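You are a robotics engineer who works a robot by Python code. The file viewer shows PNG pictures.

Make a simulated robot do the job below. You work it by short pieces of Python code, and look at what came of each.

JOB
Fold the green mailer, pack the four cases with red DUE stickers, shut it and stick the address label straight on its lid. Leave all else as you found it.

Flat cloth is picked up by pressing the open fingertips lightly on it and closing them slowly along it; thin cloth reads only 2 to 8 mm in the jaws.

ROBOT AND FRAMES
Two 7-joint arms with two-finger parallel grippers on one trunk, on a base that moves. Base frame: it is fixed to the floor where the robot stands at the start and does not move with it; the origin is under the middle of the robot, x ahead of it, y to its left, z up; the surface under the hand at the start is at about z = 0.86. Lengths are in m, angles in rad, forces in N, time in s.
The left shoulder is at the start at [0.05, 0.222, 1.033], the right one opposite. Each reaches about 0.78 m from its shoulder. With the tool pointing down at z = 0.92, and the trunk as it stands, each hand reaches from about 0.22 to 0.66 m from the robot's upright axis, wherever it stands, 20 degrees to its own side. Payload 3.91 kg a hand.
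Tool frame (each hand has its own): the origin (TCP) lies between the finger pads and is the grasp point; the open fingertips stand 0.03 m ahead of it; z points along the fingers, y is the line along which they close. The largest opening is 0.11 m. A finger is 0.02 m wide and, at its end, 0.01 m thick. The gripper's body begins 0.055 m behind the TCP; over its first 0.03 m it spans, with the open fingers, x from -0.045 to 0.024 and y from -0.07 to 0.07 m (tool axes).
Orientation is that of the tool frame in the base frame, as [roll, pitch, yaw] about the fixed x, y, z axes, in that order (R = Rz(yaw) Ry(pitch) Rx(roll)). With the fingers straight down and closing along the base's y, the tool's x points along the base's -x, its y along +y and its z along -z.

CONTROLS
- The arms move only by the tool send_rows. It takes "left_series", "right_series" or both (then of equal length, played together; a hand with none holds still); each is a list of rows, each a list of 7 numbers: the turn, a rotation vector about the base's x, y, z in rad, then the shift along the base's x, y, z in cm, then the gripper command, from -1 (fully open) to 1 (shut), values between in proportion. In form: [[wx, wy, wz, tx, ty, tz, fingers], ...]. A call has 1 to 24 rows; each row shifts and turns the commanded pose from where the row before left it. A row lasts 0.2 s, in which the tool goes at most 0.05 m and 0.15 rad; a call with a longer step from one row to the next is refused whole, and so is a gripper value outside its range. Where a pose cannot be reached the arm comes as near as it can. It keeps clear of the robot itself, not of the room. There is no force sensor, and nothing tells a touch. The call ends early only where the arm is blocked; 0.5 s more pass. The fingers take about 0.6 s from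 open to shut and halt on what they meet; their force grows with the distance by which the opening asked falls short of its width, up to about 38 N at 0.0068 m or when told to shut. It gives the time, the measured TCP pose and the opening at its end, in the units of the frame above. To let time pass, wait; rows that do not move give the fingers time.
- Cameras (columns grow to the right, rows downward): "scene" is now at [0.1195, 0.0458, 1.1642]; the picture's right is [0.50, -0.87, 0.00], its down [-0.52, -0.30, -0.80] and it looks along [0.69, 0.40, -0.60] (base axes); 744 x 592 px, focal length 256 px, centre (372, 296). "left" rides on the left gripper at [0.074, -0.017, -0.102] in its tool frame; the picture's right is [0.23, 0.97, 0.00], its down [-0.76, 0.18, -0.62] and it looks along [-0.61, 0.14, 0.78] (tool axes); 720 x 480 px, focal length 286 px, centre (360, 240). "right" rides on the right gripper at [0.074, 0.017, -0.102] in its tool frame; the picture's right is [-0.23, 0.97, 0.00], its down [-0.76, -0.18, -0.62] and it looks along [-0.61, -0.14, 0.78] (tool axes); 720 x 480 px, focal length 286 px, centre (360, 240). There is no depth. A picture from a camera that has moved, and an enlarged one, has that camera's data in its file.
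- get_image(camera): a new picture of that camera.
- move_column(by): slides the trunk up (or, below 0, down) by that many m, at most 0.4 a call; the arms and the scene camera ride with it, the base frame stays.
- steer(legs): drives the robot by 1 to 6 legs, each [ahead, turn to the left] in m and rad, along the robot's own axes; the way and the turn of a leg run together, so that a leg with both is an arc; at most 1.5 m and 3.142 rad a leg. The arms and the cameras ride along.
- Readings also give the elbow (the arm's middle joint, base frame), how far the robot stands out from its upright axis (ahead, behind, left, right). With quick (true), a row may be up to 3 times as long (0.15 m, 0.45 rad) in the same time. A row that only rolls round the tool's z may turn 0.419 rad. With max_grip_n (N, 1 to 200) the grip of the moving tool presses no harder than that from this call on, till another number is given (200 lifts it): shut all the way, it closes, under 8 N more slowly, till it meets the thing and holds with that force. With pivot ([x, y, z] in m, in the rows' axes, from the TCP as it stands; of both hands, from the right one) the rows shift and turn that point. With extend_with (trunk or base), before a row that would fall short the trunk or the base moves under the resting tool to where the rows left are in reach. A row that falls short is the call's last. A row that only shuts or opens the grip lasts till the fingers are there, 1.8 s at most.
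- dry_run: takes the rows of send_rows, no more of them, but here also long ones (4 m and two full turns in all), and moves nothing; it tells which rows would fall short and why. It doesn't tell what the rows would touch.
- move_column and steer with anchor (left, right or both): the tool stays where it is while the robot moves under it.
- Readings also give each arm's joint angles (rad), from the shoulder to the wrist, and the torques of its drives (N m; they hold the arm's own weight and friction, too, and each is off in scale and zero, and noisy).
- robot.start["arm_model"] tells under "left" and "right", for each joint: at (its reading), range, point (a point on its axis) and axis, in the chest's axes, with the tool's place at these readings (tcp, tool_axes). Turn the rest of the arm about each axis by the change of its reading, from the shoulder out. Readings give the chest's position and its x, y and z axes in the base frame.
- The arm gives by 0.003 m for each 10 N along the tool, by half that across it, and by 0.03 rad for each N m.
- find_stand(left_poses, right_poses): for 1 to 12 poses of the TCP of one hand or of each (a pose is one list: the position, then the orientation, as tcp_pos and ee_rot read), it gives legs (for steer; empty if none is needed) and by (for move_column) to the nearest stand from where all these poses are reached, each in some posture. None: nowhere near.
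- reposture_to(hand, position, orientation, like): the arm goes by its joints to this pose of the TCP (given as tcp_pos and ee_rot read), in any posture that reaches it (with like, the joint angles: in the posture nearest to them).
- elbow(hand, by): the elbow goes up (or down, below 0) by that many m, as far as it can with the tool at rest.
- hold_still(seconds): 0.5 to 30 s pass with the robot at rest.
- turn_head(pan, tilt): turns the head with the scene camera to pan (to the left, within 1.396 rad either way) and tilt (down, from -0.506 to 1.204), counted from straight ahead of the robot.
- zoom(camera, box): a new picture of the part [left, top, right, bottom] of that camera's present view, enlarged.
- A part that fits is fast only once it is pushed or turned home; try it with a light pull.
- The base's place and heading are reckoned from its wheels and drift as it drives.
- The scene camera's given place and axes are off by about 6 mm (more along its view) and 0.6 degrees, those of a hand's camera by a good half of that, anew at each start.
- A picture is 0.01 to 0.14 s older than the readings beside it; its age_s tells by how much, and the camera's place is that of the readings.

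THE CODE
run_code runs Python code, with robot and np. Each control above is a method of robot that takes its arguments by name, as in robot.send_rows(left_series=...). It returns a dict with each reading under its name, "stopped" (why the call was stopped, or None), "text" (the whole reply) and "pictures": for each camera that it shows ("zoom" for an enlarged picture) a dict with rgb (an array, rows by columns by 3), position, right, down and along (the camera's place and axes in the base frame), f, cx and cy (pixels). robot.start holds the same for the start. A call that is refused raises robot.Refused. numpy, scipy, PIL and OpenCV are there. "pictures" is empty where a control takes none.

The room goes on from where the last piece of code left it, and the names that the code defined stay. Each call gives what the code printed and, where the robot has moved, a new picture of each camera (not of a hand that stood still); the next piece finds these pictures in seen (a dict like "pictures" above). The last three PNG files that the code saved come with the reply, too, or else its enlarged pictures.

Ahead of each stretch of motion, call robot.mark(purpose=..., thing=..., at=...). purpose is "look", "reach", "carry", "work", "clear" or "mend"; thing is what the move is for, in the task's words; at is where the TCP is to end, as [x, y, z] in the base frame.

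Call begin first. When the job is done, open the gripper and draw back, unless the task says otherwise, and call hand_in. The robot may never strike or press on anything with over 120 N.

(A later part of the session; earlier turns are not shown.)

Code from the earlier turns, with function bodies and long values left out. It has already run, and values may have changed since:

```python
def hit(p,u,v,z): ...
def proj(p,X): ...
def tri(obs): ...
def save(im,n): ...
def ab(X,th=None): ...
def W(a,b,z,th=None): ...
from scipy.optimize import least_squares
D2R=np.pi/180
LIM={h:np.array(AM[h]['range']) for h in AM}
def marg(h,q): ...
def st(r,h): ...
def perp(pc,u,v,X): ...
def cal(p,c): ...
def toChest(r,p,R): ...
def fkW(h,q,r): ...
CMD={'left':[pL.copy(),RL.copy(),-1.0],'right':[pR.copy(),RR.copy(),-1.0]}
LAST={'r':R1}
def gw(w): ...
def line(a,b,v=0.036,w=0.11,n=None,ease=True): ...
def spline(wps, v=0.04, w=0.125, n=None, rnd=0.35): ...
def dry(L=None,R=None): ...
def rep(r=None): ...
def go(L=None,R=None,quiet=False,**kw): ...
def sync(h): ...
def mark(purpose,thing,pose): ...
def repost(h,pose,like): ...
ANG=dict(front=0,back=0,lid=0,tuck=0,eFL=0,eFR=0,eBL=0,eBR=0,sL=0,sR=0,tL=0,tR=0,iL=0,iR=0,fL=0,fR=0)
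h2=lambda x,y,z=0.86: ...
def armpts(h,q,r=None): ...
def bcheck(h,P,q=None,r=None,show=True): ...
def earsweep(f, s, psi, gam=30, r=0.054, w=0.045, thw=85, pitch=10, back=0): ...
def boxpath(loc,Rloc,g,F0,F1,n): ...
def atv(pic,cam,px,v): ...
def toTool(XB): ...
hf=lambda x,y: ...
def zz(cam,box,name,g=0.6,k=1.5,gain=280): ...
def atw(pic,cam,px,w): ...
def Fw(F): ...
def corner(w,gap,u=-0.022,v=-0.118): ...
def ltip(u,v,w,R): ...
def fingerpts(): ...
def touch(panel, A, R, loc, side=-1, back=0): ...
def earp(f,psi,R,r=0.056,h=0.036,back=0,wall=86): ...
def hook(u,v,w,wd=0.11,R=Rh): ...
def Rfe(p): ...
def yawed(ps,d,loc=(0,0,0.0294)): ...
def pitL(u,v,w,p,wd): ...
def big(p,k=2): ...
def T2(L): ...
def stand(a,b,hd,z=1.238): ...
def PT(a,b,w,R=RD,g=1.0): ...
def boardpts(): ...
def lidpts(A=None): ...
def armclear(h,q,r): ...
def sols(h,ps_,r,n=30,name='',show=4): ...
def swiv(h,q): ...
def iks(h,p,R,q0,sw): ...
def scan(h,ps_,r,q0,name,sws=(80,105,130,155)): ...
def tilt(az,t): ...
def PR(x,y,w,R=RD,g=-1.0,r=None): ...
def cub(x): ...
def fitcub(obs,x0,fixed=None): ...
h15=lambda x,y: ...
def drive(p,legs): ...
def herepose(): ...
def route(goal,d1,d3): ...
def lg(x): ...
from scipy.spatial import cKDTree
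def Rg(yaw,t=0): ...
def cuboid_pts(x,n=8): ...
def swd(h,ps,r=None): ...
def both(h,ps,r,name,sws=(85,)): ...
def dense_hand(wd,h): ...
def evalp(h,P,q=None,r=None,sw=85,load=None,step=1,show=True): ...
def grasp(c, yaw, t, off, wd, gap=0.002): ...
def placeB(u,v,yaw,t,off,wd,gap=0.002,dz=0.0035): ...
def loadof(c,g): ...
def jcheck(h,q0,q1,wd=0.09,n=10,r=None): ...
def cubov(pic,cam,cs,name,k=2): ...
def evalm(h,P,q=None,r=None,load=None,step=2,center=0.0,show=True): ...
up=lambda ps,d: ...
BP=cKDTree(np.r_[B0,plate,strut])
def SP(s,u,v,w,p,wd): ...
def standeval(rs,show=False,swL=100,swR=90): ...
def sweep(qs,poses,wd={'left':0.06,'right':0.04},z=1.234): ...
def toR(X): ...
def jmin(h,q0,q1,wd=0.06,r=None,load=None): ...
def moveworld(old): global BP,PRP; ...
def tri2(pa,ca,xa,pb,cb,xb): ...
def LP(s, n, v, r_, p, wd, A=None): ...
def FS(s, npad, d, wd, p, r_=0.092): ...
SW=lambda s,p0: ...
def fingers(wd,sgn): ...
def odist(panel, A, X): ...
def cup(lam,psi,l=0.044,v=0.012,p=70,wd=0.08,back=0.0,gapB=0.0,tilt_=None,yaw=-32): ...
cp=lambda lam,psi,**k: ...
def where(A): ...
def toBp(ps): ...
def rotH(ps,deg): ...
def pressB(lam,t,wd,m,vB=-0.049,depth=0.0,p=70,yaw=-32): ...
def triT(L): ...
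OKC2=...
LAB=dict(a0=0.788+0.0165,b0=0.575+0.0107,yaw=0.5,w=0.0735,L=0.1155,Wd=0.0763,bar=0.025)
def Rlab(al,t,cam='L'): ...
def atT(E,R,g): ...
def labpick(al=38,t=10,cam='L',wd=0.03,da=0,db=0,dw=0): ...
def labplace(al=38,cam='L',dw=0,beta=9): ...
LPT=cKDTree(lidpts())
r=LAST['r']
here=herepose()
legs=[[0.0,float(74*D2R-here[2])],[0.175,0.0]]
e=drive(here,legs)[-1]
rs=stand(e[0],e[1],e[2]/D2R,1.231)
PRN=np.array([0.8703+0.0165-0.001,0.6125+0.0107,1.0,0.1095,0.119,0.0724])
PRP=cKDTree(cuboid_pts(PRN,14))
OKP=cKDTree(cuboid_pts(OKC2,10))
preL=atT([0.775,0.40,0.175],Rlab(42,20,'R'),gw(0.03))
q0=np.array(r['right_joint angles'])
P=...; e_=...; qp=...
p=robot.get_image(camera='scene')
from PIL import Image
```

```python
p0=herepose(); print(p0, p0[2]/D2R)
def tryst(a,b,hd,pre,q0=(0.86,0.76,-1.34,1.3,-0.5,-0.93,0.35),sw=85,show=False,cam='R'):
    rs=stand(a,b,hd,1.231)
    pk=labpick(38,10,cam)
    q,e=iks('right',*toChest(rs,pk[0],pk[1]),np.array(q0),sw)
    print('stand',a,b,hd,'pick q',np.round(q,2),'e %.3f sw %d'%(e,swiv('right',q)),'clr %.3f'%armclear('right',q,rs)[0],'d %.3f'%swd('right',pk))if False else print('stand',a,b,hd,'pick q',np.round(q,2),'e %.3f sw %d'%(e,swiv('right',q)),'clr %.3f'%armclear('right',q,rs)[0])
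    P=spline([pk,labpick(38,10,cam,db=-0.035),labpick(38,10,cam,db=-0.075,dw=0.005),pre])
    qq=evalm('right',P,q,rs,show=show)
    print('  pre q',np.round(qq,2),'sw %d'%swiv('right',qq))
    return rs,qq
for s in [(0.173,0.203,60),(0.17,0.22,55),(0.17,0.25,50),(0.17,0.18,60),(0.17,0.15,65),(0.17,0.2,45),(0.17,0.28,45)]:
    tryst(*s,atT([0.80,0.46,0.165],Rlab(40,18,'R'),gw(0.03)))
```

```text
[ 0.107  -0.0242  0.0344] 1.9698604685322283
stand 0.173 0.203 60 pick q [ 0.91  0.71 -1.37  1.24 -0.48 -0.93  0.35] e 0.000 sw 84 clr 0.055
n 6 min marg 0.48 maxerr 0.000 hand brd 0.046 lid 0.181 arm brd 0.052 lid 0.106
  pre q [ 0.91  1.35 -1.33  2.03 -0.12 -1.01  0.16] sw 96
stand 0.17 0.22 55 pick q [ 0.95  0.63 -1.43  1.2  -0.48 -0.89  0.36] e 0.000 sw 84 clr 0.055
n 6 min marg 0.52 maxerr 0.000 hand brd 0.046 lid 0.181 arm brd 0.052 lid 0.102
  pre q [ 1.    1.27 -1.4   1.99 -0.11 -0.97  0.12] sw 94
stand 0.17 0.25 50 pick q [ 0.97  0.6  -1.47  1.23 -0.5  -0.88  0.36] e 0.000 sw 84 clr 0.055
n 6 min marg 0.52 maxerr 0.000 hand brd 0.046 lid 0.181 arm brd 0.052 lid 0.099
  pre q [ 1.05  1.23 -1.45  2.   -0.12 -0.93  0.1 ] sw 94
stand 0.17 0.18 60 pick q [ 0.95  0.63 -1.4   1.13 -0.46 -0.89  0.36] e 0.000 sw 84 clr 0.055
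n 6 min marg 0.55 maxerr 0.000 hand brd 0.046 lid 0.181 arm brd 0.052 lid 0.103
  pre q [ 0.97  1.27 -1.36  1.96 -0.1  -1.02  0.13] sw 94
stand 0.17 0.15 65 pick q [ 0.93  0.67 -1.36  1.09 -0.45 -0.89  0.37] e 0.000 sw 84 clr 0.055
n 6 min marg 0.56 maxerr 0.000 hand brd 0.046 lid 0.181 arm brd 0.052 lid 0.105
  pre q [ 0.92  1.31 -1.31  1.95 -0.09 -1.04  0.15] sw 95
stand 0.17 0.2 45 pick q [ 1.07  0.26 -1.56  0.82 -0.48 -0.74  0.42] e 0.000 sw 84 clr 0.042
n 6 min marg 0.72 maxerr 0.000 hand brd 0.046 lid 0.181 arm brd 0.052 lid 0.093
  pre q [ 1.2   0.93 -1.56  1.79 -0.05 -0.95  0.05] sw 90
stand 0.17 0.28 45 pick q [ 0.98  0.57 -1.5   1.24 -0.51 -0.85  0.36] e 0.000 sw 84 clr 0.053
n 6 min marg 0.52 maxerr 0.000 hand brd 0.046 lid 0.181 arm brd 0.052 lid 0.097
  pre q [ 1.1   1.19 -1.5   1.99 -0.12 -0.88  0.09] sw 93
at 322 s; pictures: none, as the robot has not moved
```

```python
pic=p['pictures']['scene']; pc=cal(pic,'scene')
for nm,px,w in [('gauge foot L',(865,575),0),('gauge foot mid',(1050,582),0),('table back',(600,490),0)]:
    print(nm,np.round(ab(hit(pc,*hf(*px),0.86+w)),3))
r=LAST['r']; qn=np.array(r['right_joint angles']); ql=np.array(r['left_joint angles'])
hd=68.5; d=0.18; S=(p0[0]+d*np.cos(hd*D2R),p0[1]+d*np.sin(hd*D2R),hd); print(S)
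for pre in [atT([0.785,0.44,0.18],Rlab(40,18,'R'),gw(0.03)),atT([0.79,0.46,0.175],Rlab(42,18,'R'),gw(0.03))]:
    rs,qq=tryst(*S,pre,show=True)
    jcheck('right',qn,qq,0.11)
    sweep({'left':ql,'right':qq},[(p0[0],p0[1],h) for h in (2,15,30,45,60,68.5)]+[(p0[0]+x*np.cos(hd*D2R),p0[1]+x*np.sin(hd*D2R),hd) for x in(0.06,0.12,0.18,0.2)],wd={'left':0.02,'right':0.11},z=1.231)
    for h in (2,10,20,30,40):
        pp,R,_=fkW('right',qq,stand(p0[0],p0[1],h,1.231)); X=np.array([ab(x) for x in dense_hand(0.11,'right')@R.T+pp]); i=X[:,0].argmax(); print(h,'far pt',np.round(X[i]-[0,0,.86],3),'low',round(X[:,2].min()-.86,3))
```

```text
gauge foot L [ 0.856 -0.144  0.86 ]
gauge foot mid [ 0.864 -0.419  0.86 ]
table back [1.066 0.33  0.86 ]
(np.float64(0.1729893691237825), np.float64(0.1433247607023681), 68.5)
stand 0.1729893691237825 0.1433247607023681 68.5 pick q [ 0.89  0.74 -1.3   1.14 -0.45 -0.92  0.36] e 0.000 sw 84 clr 0.055
 0 [0.796 0.564 0.079] [ 0.84  0.83 -1.3   1.27 -0.45 -0.96  0.37] sw 87 m 1.04 e 0.000 | hand brd 0.046 lid 0.251 | arm 0.056 0.111
 2 [0.792 0.503 0.097] [ 0.78  1.05 -1.29  1.57 -0.41 -1.05  0.37] sw 92 m 0.94 e 0.000 | hand brd 0.060 lid 0.194 | arm 0.067 0.113
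 4 [0.777 0.459 0.147] [ 0.79  1.28 -1.27  1.89 -0.24 -1.1   0.27] sw 96 m 0.63 e 0.000 | hand brd 0.064 lid 0.174 | arm 0.051 0.138
 6 [0.764 0.422 0.189] [ 0.82  1.46 -1.24  2.1  -0.08 -1.11  0.2 ] sw 98 m 0.41 e 0.000 | hand brd 0.072 lid 0.185 | arm 0.062 0.164
n 7 min marg 0.41 maxerr 0.000 hand brd 0.046 lid 0.174 arm brd 0.051 lid 0.108
  pre q [ 0.82  1.46 -1.24  2.1  -0.08 -1.11  0.2 ] sw 98
0.0 [ 0.695 -0.004  0.13 ] hand-board 0.408 lid 0.037 arm 0.497 0.165 sw 82
0.1 [ 0.712 -0.016  0.137] hand-board 0.409 lid 0.063 arm 0.530 0.157 sw 81
0.2 [ 0.728 -0.04   0.149] hand-board 0.425 lid 0.086 arm 0.563 0.153 sw 81
0.3 [ 0.741 -0.076  0.163] hand-board 0.454 lid 0.102 arm 0.594 0.158 sw 82
0.4 [ 0.75  -0.122  0.175] hand-board 0.497 lid 0.124 arm 0.623 0.171 sw 83
0.5 [ 0.751 -0.176  0.184] hand-board 0.553 lid 0.149 arm 0.650 0.189 sw 84
0.6 [ 0.743 -0.234  0.19 ] hand-board 0.611 lid 0.180 arm 0.674 0.208 sw 86
0.7 [ 0.724 -0.294  0.192] hand-board 0.658 lid 0.209 arm 0.696 0.226 sw 88
0.8 [ 0.694 -0.352  0.191] hand-board 0.706 lid 0.236 arm 0.714 0.242 sw 91
0.9 [ 0.653 -0.404  0.19 ] hand-board 0.736 lid 0.252 arm 0.725 0.256 sw 95
1.0 [ 0.601 -0.45   0.191] hand-board 0.745 lid 0.268 arm 0.725 0.267 sw 98
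0.11 -0.02    2 | l hand brd 0.189 lid 0.126 arm 0.238 0.285 | r hand brd 0.749 lid 0.272 arm 0.728 0.270
0.11 -0.02   15 | l hand brd 0.172 lid 0.158 arm 0.258 0.306 | r hand brd 0.661 lid 0.184 arm 0.654 0.205
0.11 -0.02   30 | l hand brd 0.195 lid 0.231 arm 0.297 0.349 | r hand brd 0.548 lid 0.089 arm 0.539 0.137
0.11 -0.02   45 | l hand brd 0.258 lid 0.314 arm 0.365 0.405 | r hand brd 0.405 lid 0.085 arm 0.415 0.117
0.11 -0.02   60 | l hand brd 0.348 lid 0.384 arm 0.447 0.467 | r hand brd 0.250 lid 0.078 arm 0.290 0.117
0.11 -0.02   68 | l hand brd 0.402 lid 0.425 arm 0.495 0.502 | r hand brd 0.162 lid 0.082 arm 0.222 0.117
0.13 0.03   68 | l hand brd 0.384 lid 0.437 arm 0.471 0.510 | r hand brd 0.121 lid 0.106 arm 0.166 0.123
0.15 0.09   68 | l hand brd 0.367 lid 0.456 arm 0.453 0.507 | r hand brd 0.091 lid 0.150 arm 0.111 0.141
0.17 0.14   68 | l hand brd 0.350 lid 0.476 arm 0.437 0.499 | r hand brd 0.072 lid 0.185 arm 0.062 0.164
0.18 0.16   68 | l hand brd 0.345 lid 0.482 arm 0.431 0.498 | r hand brd 0.061 lid 0.197 arm 0.047 0.172
2 far pt [ 0.645 -0.467  0.241] low 0.119
10 far pt [ 0.702 -0.388  0.241] low 0.119
20 far pt [ 0.756 -0.279  0.241] low 0.119
30 far pt [ 0.791 -0.182  0.241] low 0.119
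40 far pt [ 0.808 -0.061  0.241] low 0.119
stand 0.1729893691237825 0.1433247607023681 68.5 pick q [ 0.89  0.74 -1.3   1.14 -0.45 -0.92  0.36] e 0.000 sw 84 clr 0.055
 0 [0.796 0.561 0.079] [ 0.84  0.84 -1.3   1.28 -0.45 -0.97  0.37] sw 87 m 1.04 e 0.000 | hand brd 0.046 lid 0.249 | arm 0.056 0.110
 2 [0.79  0.499 0.105] [ 0.78  1.08 -1.29  1.62 -0.38 -1.04  0.35] sw 93 m 0.90 e 0.000 | hand brd 0.066 lid 0.191 | arm 0.063 0.118
 4 [0.775 0.458 0.162] [ 0.82  1.32 -1.26  1.93 -0.17 -1.05  0.22] sw 96 m 0.59 e 0.000 | hand brd 0.063 lid 0.182 | arm 0.049 0.150
 5 [0.769 0.441 0.184] [ 0.85  1.41 -1.24  2.03 -0.08 -1.05  0.17] sw 97 m 0.48 e 0.000 | hand brd 0.067 lid 0.191 | arm 0.053 0.165
n 6 min marg 0.48 maxerr 0.000 hand brd 0.046 lid 0.181 arm brd 0.049 lid 0.109
  pre q [ 0.85  1.41 -1.24  2.03 -0.08 -1.05  0.17] sw 97
0.0 [ 0.695 -0.004  0.13 ] hand-board 0.408 lid 0.037 arm 0.497 0.165 sw 82
0.1 [ 0.712 -0.015  0.137] hand-board 0.409 lid 0.063 arm 0.530 0.157 sw 81
0.2 [ 0.729 -0.039  0.149] hand-board 0.424 lid 0.086 arm 0.561 0.154 sw 81
0.3 [ 0.743 -0.073  0.163] hand-board 0.453 lid 0.103 arm 0.592 0.158 sw 82
0.4 [ 0.753 -0.118  0.175] hand-board 0.495 lid 0.124 arm 0.621 0.170 sw 82
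0.5 [ 0.756 -0.171  0.183] hand-board 0.549 lid 0.149 arm 0.648 0.187 sw 84
0.6 [ 0.75  -0.229  0.189] hand-board 0.608 lid 0.179 arm 0.672 0.206 sw 85
0.7 [ 0.734 -0.288  0.19 ] hand-board 0.654 lid 0.207 arm 0.694 0.224 sw 88
0.8 [ 0.707 -0.346  0.189] hand-board 0.703 lid 0.234 arm 0.713 0.241 sw 90
0.9 [ 0.669 -0.4    0.187] hand-board 0.736 lid 0.252 arm 0.725 0.255 sw 93
1.0 [ 0.621 -0.447  0.186] hand-board 0.745 lid 0.268 arm 0.725 0.267 sw 97
0.11 -0.02    2 | l hand brd 0.189 lid 0.126 arm 0.238 0.285 | r hand brd 0.750 lid 0.272 arm 0.728 0.270
0.11 -0.02   15 | l hand brd 0.172 lid 0.158 arm 0.258 0.306 | r hand brd 0.659 lid 0.180 arm 0.652 0.202
0.11 -0.02   30 | l hand brd 0.195 lid 0.231 arm 0.297 0.349 | r hand brd 0.542 lid 0.087 arm 0.533 0.131
0.11 -0.02   45 | l hand brd 0.258 lid 0.314 arm 0.365 0.405 | r hand brd 0.396 lid 0.084 arm 0.406 0.112
0.11 -0.02   60 | l hand brd 0.348 lid 0.384 arm 0.447 0.467 | r hand brd 0.237 lid 0.077 arm 0.277 0.112
0.11 -0.02   68 | l hand brd 0.402 lid 0.425 arm 0.495 0.502 | r hand brd 0.147 lid 0.084 arm 0.207 0.113
0.13 0.03   68 | l hand brd 0.384 lid 0.437 arm 0.471 0.510 | r hand brd 0.110 lid 0.116 arm 0.152 0.122
0.15 0.09   68 | l hand brd 0.367 lid 0.456 arm 0.453 0.507 | r hand brd 0.084 lid 0.158 arm 0.099 0.142
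0.17 0.14   68 | l hand brd 0.350 lid 0.476 arm 0.437 0.499 | r hand brd 0.067 lid 0.191 arm 0.053 0.165
0.18 0.16   68 | l hand brd 0.345 lid 0.482 arm 0.431 0.498 | r hand brd 0.054 lid 0.204 arm 0.041 0.174
2 far pt [ 0.666 -0.463  0.236] low 0.114
10 far pt [ 0.721 -0.381  0.236] low 0.114
20 far pt [ 0.774 -0.269  0.236] low 0.114
30 far pt [ 0.807 -0.169  0.236] low 0.114
40 far pt [ 0.822 -0.045  0.236] low 0.114
at 322 s; pictures: none, as the robot has not moved
```

```python
pre=atT([0.785,0.44,0.18],Rlab(40,18,'R'),gw(0.03))
rs,qq=tryst(*S,pre)
r=LAST['r']; pt,Rt,_=fkW('right',qq,r)
mark('reach','address label',labpick(38,10,'R'))
repost('right',[pt,Rt,-1.0],qq)
print('sw',swiv('right',np.array(LAST['r']['right_joint angles'])),LAST['r']['chest position'])
qa=np.array(LAST['r']['right_joint angles'])
sweep({'right':qa},[(p0[0],p0[1],h) for h in (30,45,60,68.5)]+[(p0[0]+x*np.cos(hd*D2R),p0[1]+x*np.sin(hd*D2R),hd) for x in(0.12,0.18,0.2)],wd={'left':0.02,'right':0.11},z=LAST['r']['chest position'][2])
```

```text
stand 0.1729893691237825 0.1433247607023681 68.5 pick q [ 0.89  0.74 -1.3   1.14 -0.45 -0.92  0.36] e 0.000 sw 84 clr 0.055
n 7 min marg 0.41 maxerr 0.000 hand brd 0.046 lid 0.174 arm brd 0.051 lid 0.108
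  pre q [ 0.82  1.46 -1.24  2.1  -0.08 -1.11  0.2 ] sw 98
None
l B [-0.0433  0.1653  0.2305] err mm [0.9 2.  0.7] rot [-0.002 -0.002  0.   ] w 0.0205 q [ 2.    1.   -1.87  2.31  1.53 -1.39  1.29] tq [7.34, -2.55, 8.66, -1.27, -0.21, 0.15, 0.02]
r B [ 0.0589 -0.4802  0.1914] err mm [-0.1 -0.1  0.4] rot [ 0.002 -0.001  0.001] w 0.1097 q [ 0.76  1.46 -1.16  2.11 -0.08 -1.1   0.19] tq [7.43, 6.55, 5.74, 1.64, -0.69, -0.27, -0.07]
sw 98.36320789395833 [0.1117, 0.0046, 1.2325]
0.11 -0.02   30 | r hand brd 0.548 lid 0.093 arm 0.539 0.141
0.11 -0.02   45 | r hand brd 0.406 lid 0.088 arm 0.416 0.121
0.11 -0.02   60 | r hand brd 0.250 lid 0.081 arm 0.291 0.121
0.11 -0.02   68 | r hand brd 0.162 lid 0.084 arm 0.223 0.121
0.15 0.09   68 | r hand brd 0.092 lid 0.152 arm 0.111 0.143
0.17 0.14   68 | r hand brd 0.071 lid 0.187 arm 0.062 0.166
0.18 0.16   68 | r hand brd 0.061 lid 0.199 arm 0.048 0.174
at 326 s; pictures: scene, right
```

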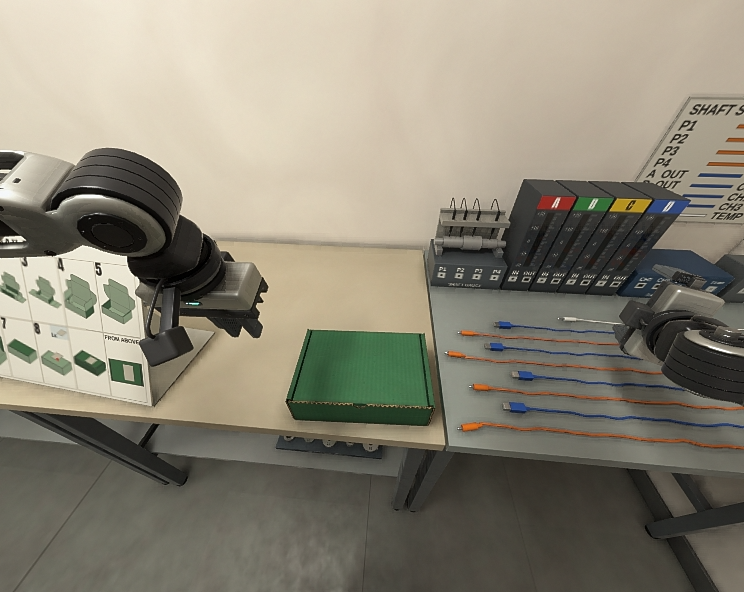

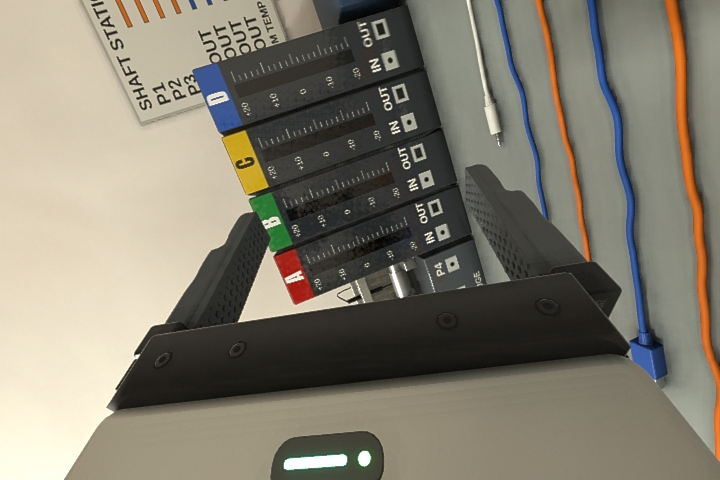

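```python
s_before=seen['scene']
legs=[[0.0,float(68.5*D2R-p0[2])],[0.18,0.0]]
r=robot.steer(legs=legs); LAST['r']=r; sync('left'); sync('right'); print(r['stopped']); print(herepose(),herepose()[2]/D2R); rep(r); print(r['chest position'])
```

```text
None
[0.1747 0.1426 1.1824] 67.74541534955073
l B [-0.3664  0.5502  0.2295] err mm [0. 0. 0.] rot [0. 0. 0.] w 0.0205 q [ 2.    1.   -1.87  2.31  1.53 -1.39  1.29] tq [7.43, -1.9, 8.67, -1.39, -0.19, 0.16, 0.0]
r B [0.2636 0.3796 0.1911] err mm [0. 0. 0.] rot [0. 0. 0.] w 0.1097 q [ 0.75  1.46 -1.16  2.11 -0.08 -1.1   0.19] tq [7.06, 6.32, 5.65, 1.33, -0.76, -0.17, -0.12]
[0.1373, 0.1812, 1.2301]
at 330 s; pictures: scene, right, left
```

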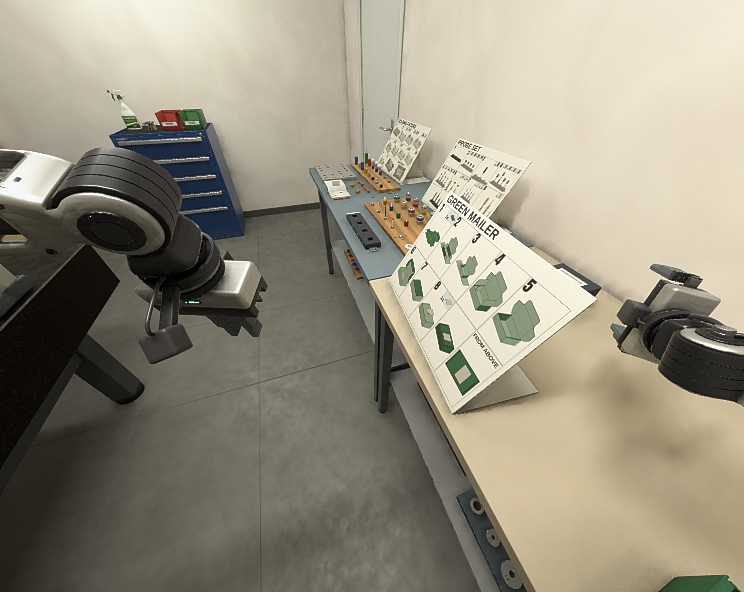

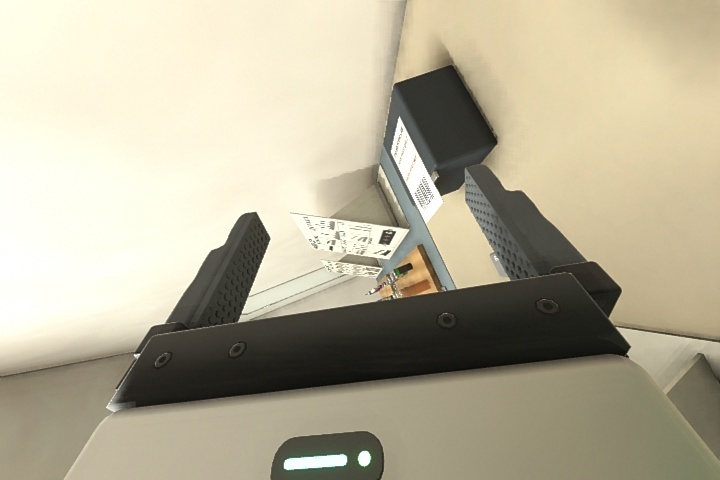

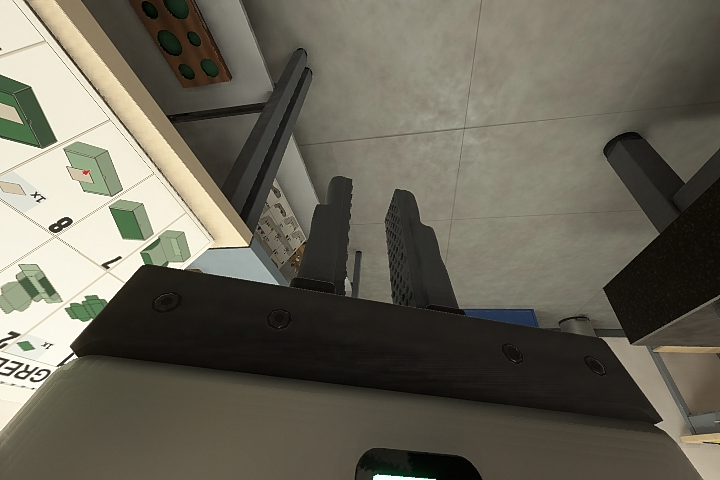

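```python
sP=seen['scene']; rP=seen['right']
zl=zz('right',[365,50,515,250],'zl.png',g=0.9,k=1.5,gain=255)
zs=zz('scene',[430,220,680,430],'zs.png',g=0.9,k=1.5,gain=255)
print(zl['rgb'].shape,zs['rgb'].shape,zl['f'],zl['cx'],zl['cy'])
print(LAB)
pc=cal(rP,'right')
for da,db in[(0,0),(0.1155,0),(0.1155,0.0763),(0,0.0763)]:
    print(da,db,np.round(proj(pc,W(LAB['a0']+da,LAB['b0']+db,0.86+LAB['w'])),1))
pc=cal(sP,'scene')
print('board corner',proj(pc,W(0.585,0.416,0.86+0.267)),'foot',proj(pc,W(0.44,0.435,0.86)))
```

```text
(480, 720, 3) (592, 744, 3) 685.3 168.0 456.0
{'a0': 0.8045, 'b0': 0.5857, 'yaw': 0.5, 'w': 0.0735, 'L': 0.1155, 'Wd': 0.0763, 'bar': 0.025}
0 0 [443.7 211.3]
0.1155 0 [400.9 126.6]
0.1155 0.0763 [392.8 159.9]
0 0.0763 [426.9 230.8]
board corner [590.6252 295.713 ] foot [448.6347 408.8781]
at 330 s; pictures: zl.png, zs.png
```

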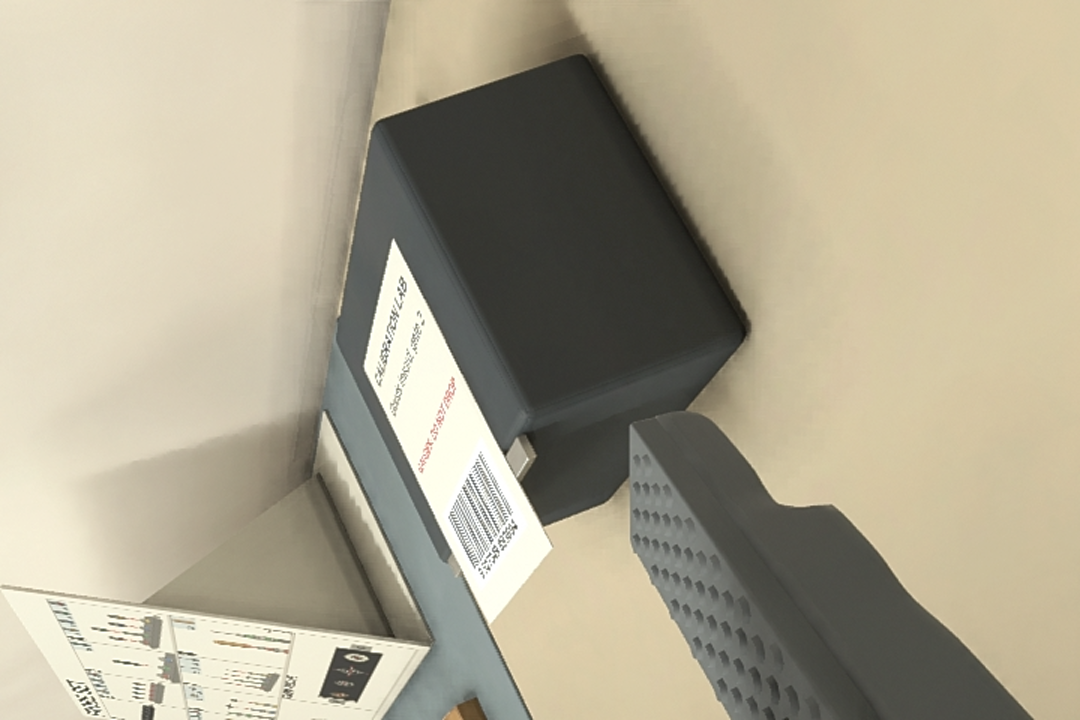

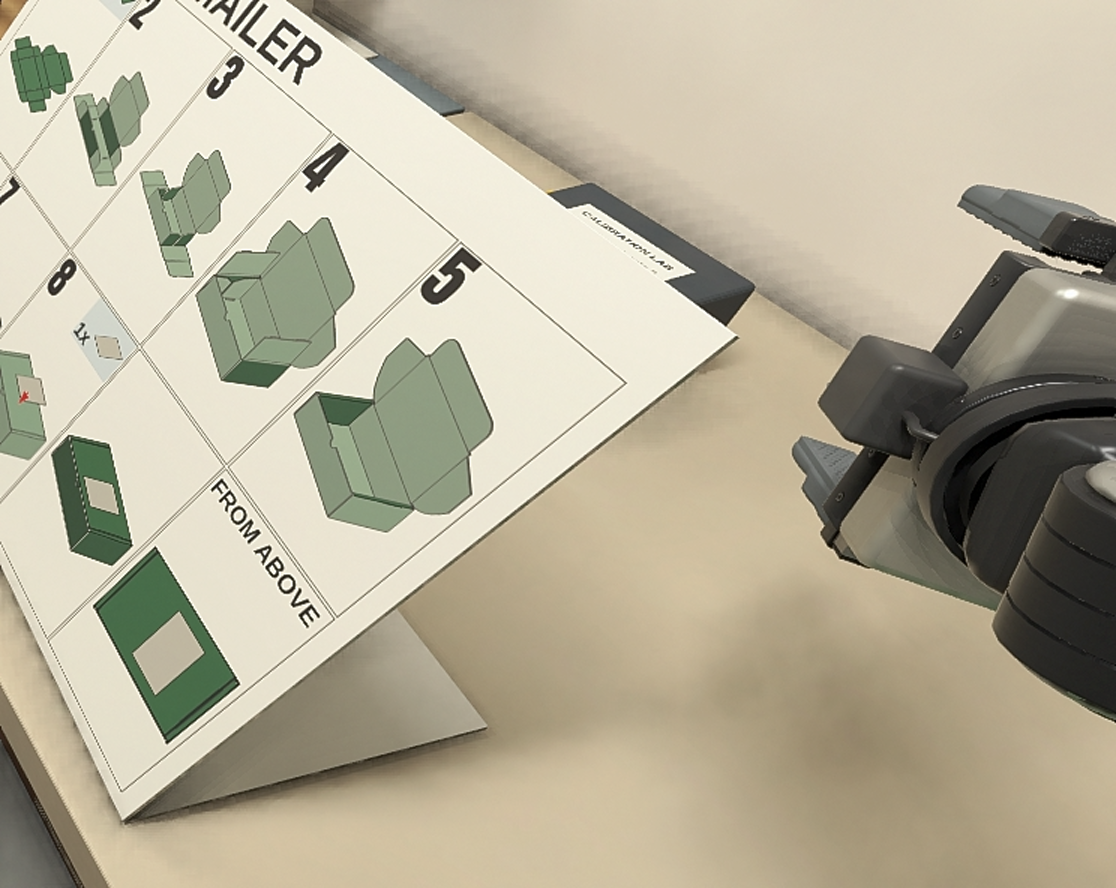

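```python
k15=lambda x,y:((x+.5)/1.5-.5,(y+.5)/1.5-.5)
def labc(x,i,j):
    a0,b0,yaw,w=x[:4]; L,Wd=(x[4],x[5]) if len(x)>4 else (LAB['L'],LAB['Wd']); c,s=np.cos(yaw*D2R),np.sin(yaw*D2R)
    return W(a0+i*L*c-j*Wd*s,b0+i*L*s+j*Wd*c,0.86+w)
obsL=[(zl,'right',(1,0),(394,239)),(zl,'right',(0,0),(552.5,546)),(zl,'right',(0,1),(491,624)),(zl,'right',(1,1),(365,367)),(zs,'scene',(1,1),(591,204)),(zs,'scene',(1,0),(695.5,270))]
def fl(obs,x0,fixw=None):
    def f(x):
        x=np.array(x)
        if fixw is not None: x[3]=fixw
        return np.concatenate([perp(cal(p_,cam),*k15(*px),labc(x,*ij))*1000 for p_,cam,ij,px in obs])
    s=least_squares(f,x0,x_scale=[.01,.01,5,.01,.01,.01][:len(x0)]); print(np.round(s.x,4),np.round(np.linalg.norm(s.fun.reshape(-1,2),axis=1),1)); return s.x
x0=[0.8045,0.5857,0.5,0.0735]
fl(obsL,x0); fl(obsL[:4],x0); fl(obsL[:4],x0,0.0735); fl(obsL,x0+[0.1155,0.0763]); fl(obsL[:4],x0+[0.1155,0.0763],0.0735)
pc=cal(zl,'right')
for nm,px,w in[('prn bottom front right',(748,333),0),('prn bottom far right',(583,55),0),('prn top front right',(526,418),0.072),('prn top far right',(376,124),0.072),('bar corner',(524,435),0.073),('bar front',(536,457),0.073)]:
    print(nm,np.round(ab(hit(pc,*k15(*px),0.86+w))-[0,0,.86],4))
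pc=cal(zs,'scene')
for nm,px,w in[('brd corner',(738,337),0.267),('foot',(122,821),0.002),('plate',(486,728),0.002),('prn top far right',(754,288),0.072)]:
    print(nm,np.round(ab(hit(pc,*k15(*px),0.86+w))-[0,0,.86],4))
print(PRN)
```

```text
[0.8124 0.5751 0.1489 0.0742] [0.9 0.6 0.7 0.3 1.  1.3]
[0.8129 0.577  0.1239 0.073 ] [0.3 0.3 0.2 0.4]
[0.8125 0.5759 0.1819 0.0735] [0.5 0.3 0.4 0.2]
[0.8124 0.5747 0.6214 0.0744 0.1155 0.0746] [0.9 0.7 0.4 0.3 0.8 0.8]
[0.8126 0.576  0.2269 5.1105 0.1152 0.0755] [0.2 0.4 0.2 0.4]
prn bottom front right [0.8457 0.5541 0.    ]
prn bottom far right [0.9532 0.5545 0.    ]
prn top front right [0.8456 0.5559 0.072 ]
prn top far right [0.9529 0.5544 0.072 ]
bar corner [0.8424 0.5598 0.073 ]
bar front [0.8347 0.5595 0.073 ]
brd corner [0.5862 0.4073 0.267 ]
foot [0.4394 0.4236 0.002 ]
plate [0.6295 0.4042 0.002 ]
prn top far right [0.951  0.5538 0.072 ]
[0.8858 0.6232 1.     0.1095 0.119  0.0724]
at 330 s; pictures: none, as the robot has not moved
```

```python
shift=lambda T,da,db: cKDTree(T.data+(W(da,db,0)-W(0,0,0)))
BP=shift(BP,0.001,-0.010); PRP=shift(PRP,0.008,-0.0097); OKP=shift(OKP,0.006,-0.0097); LPT=shift(LPT,0.0,-0.01)
LAB.update(a0=0.8126,b0=0.576,yaw=0.2,w=0.0735)
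pk=lambda **k: labpick(38,10,'R',**dict(dict(da=-0.001),**k))
P=spline([CMD['right'],pk(db=-0.085,dw=0.012,wd=0.04),pk(db=-0.042,wd=0.03)],v=0.032)
P2=line(P[-1],pk(),v=0.016)
evalm('right',P+P2,step=1)
for ps in P+P2:
    X=dense_hand(0.055*(1-ps[2]),'right')@ps[1].T+ps[0]
    print('table %.3f OK %.3f prn %.3f'%(X[:,2].min()-0.86,OKP.query(X)[0].min(),PRP.query(X)[0].min()),'g %.2f'%ps[2])
dry(None,P+P2)
```

```text
0 [0.774 0.43  0.175] [ 0.74  1.39 -1.17  2.03 -0.14 -1.1   0.21] sw 96 m 0.48 e 0.000 | hand brd 0.064 lid 0.183 | arm 0.051 0.156
 1 [0.78  0.445 0.156] [ 0.73  1.31 -1.19  1.94 -0.22 -1.09  0.24] sw 95 m 0.57 e 0.000 | hand brd 0.064 lid 0.178 | arm 0.051 0.144
 2 [0.788 0.461 0.135] [ 0.72  1.23 -1.2   1.83 -0.3  -1.07  0.28] sw 94 m 0.69 e 0.000 | hand brd 0.063 lid 0.178 | arm 0.055 0.131
 3 [0.795 0.477 0.114] [ 0.71  1.14 -1.21  1.7  -0.38 -1.05  0.32] sw 92 m 0.82 e 0.000 | hand brd 0.068 lid 0.184 | arm 0.064 0.119
 4 [0.801 0.496 0.095] [ 0.71  1.04 -1.21  1.56 -0.46 -1.02  0.36] sw 90 m 0.95 e 0.000 | hand brd 0.063 lid 0.198 | arm 0.075 0.109
 5 [0.803 0.518 0.084] [ 0.73  0.96 -1.22  1.45 -0.48 -0.99  0.36] sw 88 m 1.02 e 0.000 | hand brd 0.056 lid 0.219 | arm 0.063 0.105
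 6 [0.803 0.538 0.079] [ 0.76  0.89 -1.22  1.35 -0.48 -0.96  0.35] sw 86 m 1.04 e 0.000 | hand brd 0.052 lid 0.238 | arm 0.057 0.105
 7 [0.803 0.551 0.079] [ 0.78  0.85 -1.22  1.3  -0.48 -0.95  0.34] sw 84 m 1.06 e 0.000 | hand brd 0.051 lid 0.250 | arm 0.057 0.105
 8 [0.803 0.568 0.079] [ 0.81  0.79 -1.22  1.23 -0.48 -0.93  0.33] sw 83 m 1.08 e 0.000 | hand brd 0.050 lid 0.266 | arm 0.056 0.107
 9 [0.803 0.58  0.079] [ 0.84  0.75 -1.22  1.17 -0.48 -0.91  0.32] sw 82 m 1.10 e 0.000 | hand brd 0.049 lid 0.278 | arm 0.056 0.107
n 10 min marg 0.48 maxerr 0.000 hand brd 0.049 lid 0.178 arm brd 0.051 lid 0.105
table 0.111 OK 0.158 prn 0.131 g -0.80
table 0.098 OK 0.141 prn 0.109 g -0.56
table 0.080 OK 0.124 prn 0.086 g -0.29
table 0.057 OK 0.110 prn 0.064 g -0.02
table 0.036 OK 0.088 prn 0.042 g 0.25
table 0.025 OK 0.064 prn 0.027 g 0.37
table 0.019 OK 0.043 prn 0.017 g 0.45
table 0.019 OK 0.031 prn 0.017 g 0.45
table 0.019 OK 0.015 prn 0.017 g 0.45
table 0.019 OK 0.008 prn 0.017 g 0.45
every row is in reach
at 330 s; pictures: scene
```

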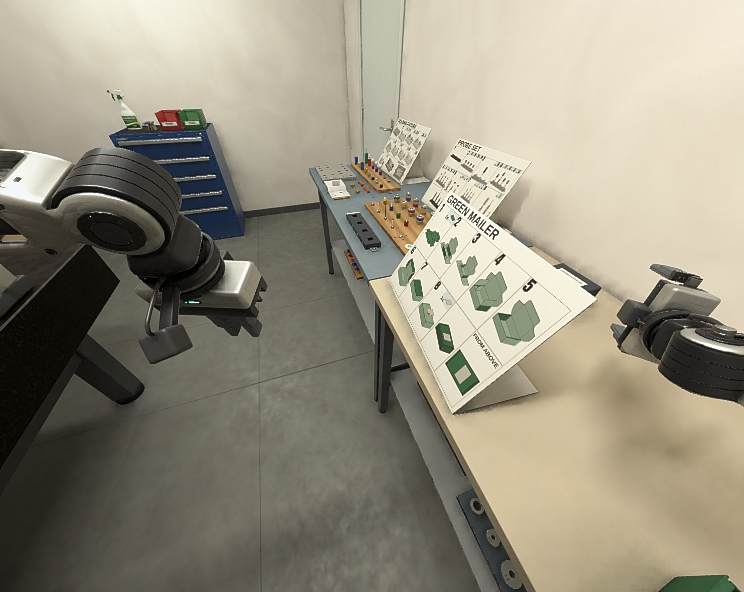

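```python
mark('reach','address label',pk())
go(None,P)
zl2=zz('right',[280,80,480,280],'zl2.png',g=0.9,k=1.5,gain=255)
print(LAST['r']['chest position'])
```

```text
l B [-0.3664  0.5505  0.2297] err mm [0.1 0.3 0.2] rot [ 0.002 -0.001 -0.   ] w 0.0205 q [ 2.    1.   -1.87  2.31  1.53 -1.39  1.29] tq [7.23, -2.2, 8.65, -1.28, -0.19, 0.16, 0.02]
r B [0.3036 0.4974 0.0783] err mm [-0.5 -0.7 -0.1] rot [0.001 0.003 0.001] w 0.0299 q [ 0.74  0.88 -1.19  1.35 -0.5  -0.95  0.35] tq [11.79, 5.58, 5.03, 2.37, -0.72, -0.4, -0.06]
[0.1373, 0.1814, 1.2301]
at 333 s; pictures: scene, right, zl2.png
```

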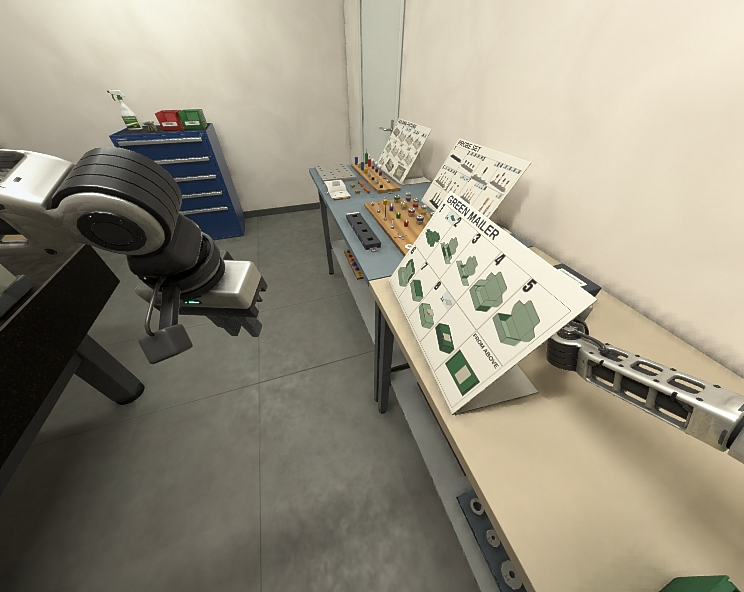

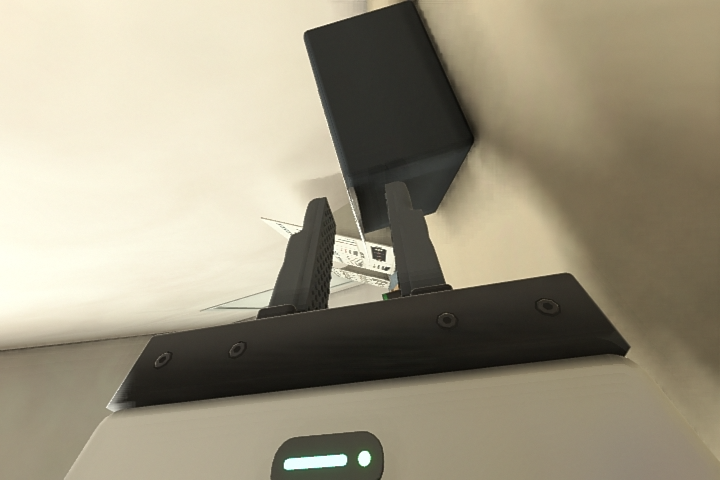

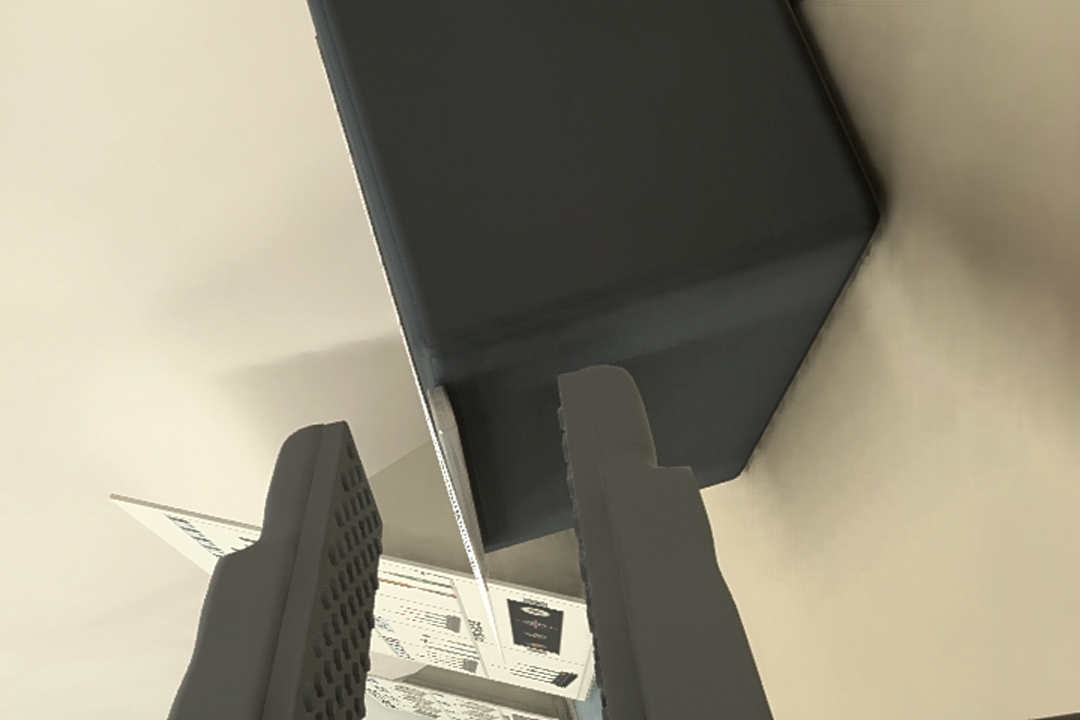

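```python
pc=cal(zl2,'right'); X=[0.8126,0.576,0.2,0.0735]
for ij in[(0,0),(0,1),(1,0),(1,1)]: print(ij,np.round((proj(pc,labc(X,*ij))+.5)*1.5-.5,1))
x=fl(obsL[:4]+[(zl2,'right',(1,0),(316,35)),(zl2,'right',(0,1),(505,665))],x0+[0.1155,0.0763])
p1=cal(zl,'right')
for nm,a_,b_ in[('bar back',(524,435),(434,388)),('bar front',(507,457),(441,432)),('bar front low',(536,457),(457,428)),('prn foot',(748,333),(879,217))]:
    Xx,e=tri([(p1,*k15(*a_)),(pc,*k15(*b_))]); print(nm,np.round(ab(Xx)-[0,0,.86],4),e)
ps=pk(); 
for sx in(-1,1): print('finger corner',np.round(ab(ps[0]+ps[1]@[0.01*sx,0,0.0294])-[0,0,.86],4))
p_,R_=st(LAST['r'],'right')
for sx in(-1,1):
    for sy in(-1,1): print(sx,sy,np.round((proj(pc,p_+R_@[0.01*sx,0.015*sy,0.0294])+.5)*1.5-.5,1))
```

```text
(0, 0) [493.  587.8]
(0, 1) [510.1 664.3]
(1, 0) [326.   37.9]
(1, 1) [386.1 253.9]
[0.8117 0.5724 0.1237 0.0751 0.1138 0.0751] [0.4 0.3 0.2 0.3 0.3 0.3]
bar back [0.842  0.5587 0.0736] [array([0., 0.]), array([-0. , -0.1])]
bar front [0.8423 0.5745 0.0742] [array([0.4, 2.1]), array([-0.6, -3.8])]
bar front low [0.8356 0.5617 0.0719] [array([-0. , -0.2]), array([0. , 0.3])]
prn foot [0.8445 0.5514 0.0021] [array([-0. ,  0.1]), array([ 0.1, -0.3])]
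finger corner [0.8199 0.6059 0.0735]
finger corner [0.8323 0.5901 0.0735]
-1 -1 [384.1 544.7]
-1 1 [572.4 509. ]
1 -1 [346.2 437.1]
1 1 [549.  395.4]
at 333 s; pictures: none, as the robot has not moved
```

```python
LAB.update(a0=0.8122,b0=0.574,w=0.0745)
pk=lambda t=10,**k: labpick(38,t,'R',**dict(dict(da=-0.002),**k))
P=line(CMD['right'],pk(dw=0.001,wd=0.026),v=0.014)
P[0][2]=gw(0.03); P[1][2]=gw(0.03); P[-1][2]=gw(0.026)
P+=[pk(9,dw=0.005,wd=0.018),pk(7,dw=0.008,wd=0.010),pk(5,dw=0.010,wd=0.003),pk(5,dw=0.010,wd=0.0)]
print(len(P),[round(0.055*(1-p_[2]),3) for p_ in P])
for ps in P:
    X=dense_hand(0.055*(1-ps[2]),'right')@ps[1].T+ps[0]
    print('table %.3f OK %.3f brd %.3f'%(X[:,2].min()-0.86,OKP.query(X)[0].min(),BP.query(X)[0].min()))
mark('reach','address label',P[-1])
go(None,P)
zl3=zz('right',[280,80,480,280],'zl3.png',g=0.9,k=1.5,gain=255)
```

```text
7 [0.03, 0.03, 0.026, 0.018, 0.01, 0.003, 0.0]
table 0.020 OK 0.032 brd 0.051
table 0.021 OK 0.017 brd 0.050
table 0.021 OK 0.010 brd 0.049
table 0.024 OK 0.012 brd 0.050
table 0.023 OK 0.011 brd 0.050
table 0.022 OK 0.009 brd 0.049
table 0.022 OK 0.009 brd 0.049
l B [-0.3664  0.5505  0.2297] err mm [0.1 0.3 0.2] rot [ 0.002 -0.001 -0.   ] w 0.0205 q [ 2.    1.   -1.87  2.31  1.53 -1.39  1.29] tq [7.32, -2.28, 8.73, -1.34, -0.2, 0.15, 0.02]
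r B [0.3039 0.5368 0.0866] err mm [-0.2 -1.1 -0.3] rot [ 0.003 -0.001 -0.   ] w 0.0 q [ 0.81  0.75 -1.22  1.17 -0.61 -0.94  0.41] tq [12.78, 4.29, 4.72, 2.27, -0.62, -0.35, -0.13]
at 335 s; pictures: scene, right, zl3.png
```

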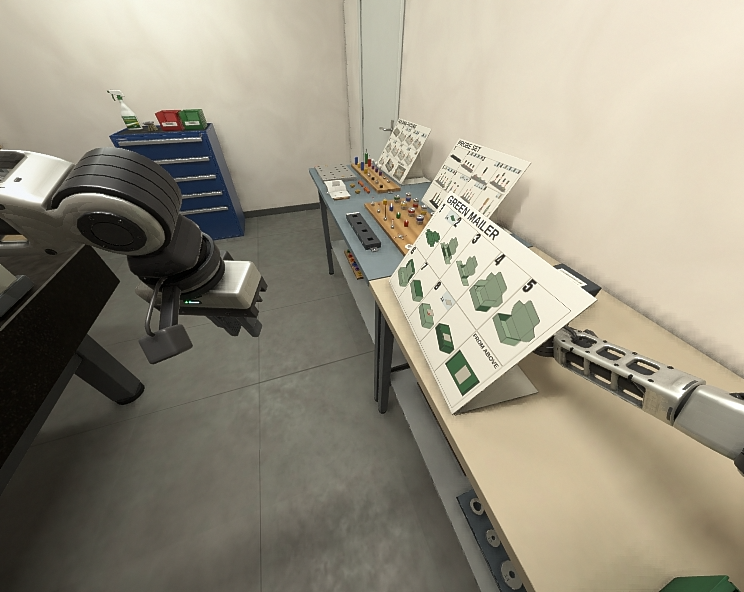

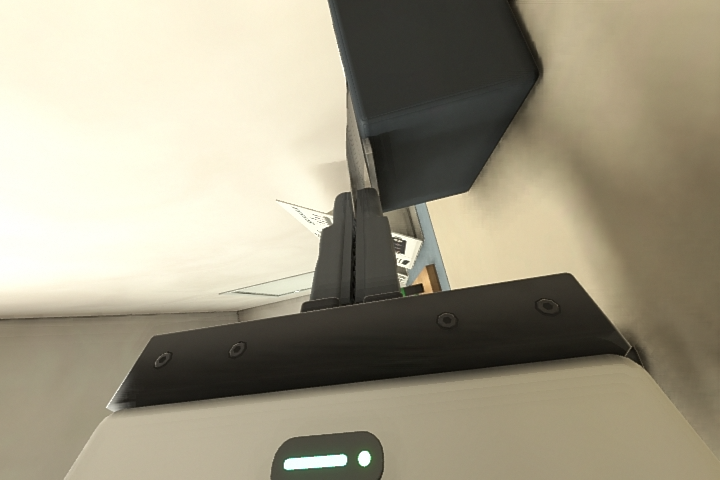

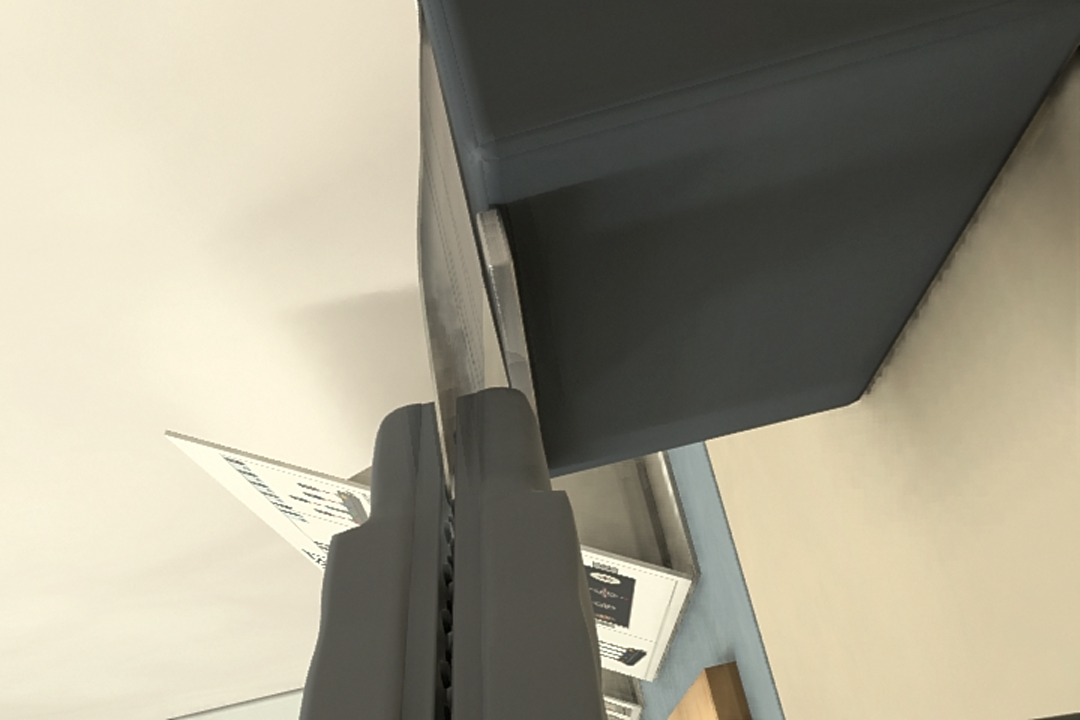

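```python
za=zz('right',[290,0,410,120],'za.png',g=1.3,k=1.5,gain=255)
zb=zz('right',[295,110,415,230],'zb.png',g=0.8,k=1.5,gain=255)
zc=zz('scene',[540,245,620,310],'zc.png',g=1.0,k=1.5,gain=255)
print(LAST['r']['right_grip_width'])
```

```text
0.0
at 335 s; pictures: za.png, zb.png, zc.png
```

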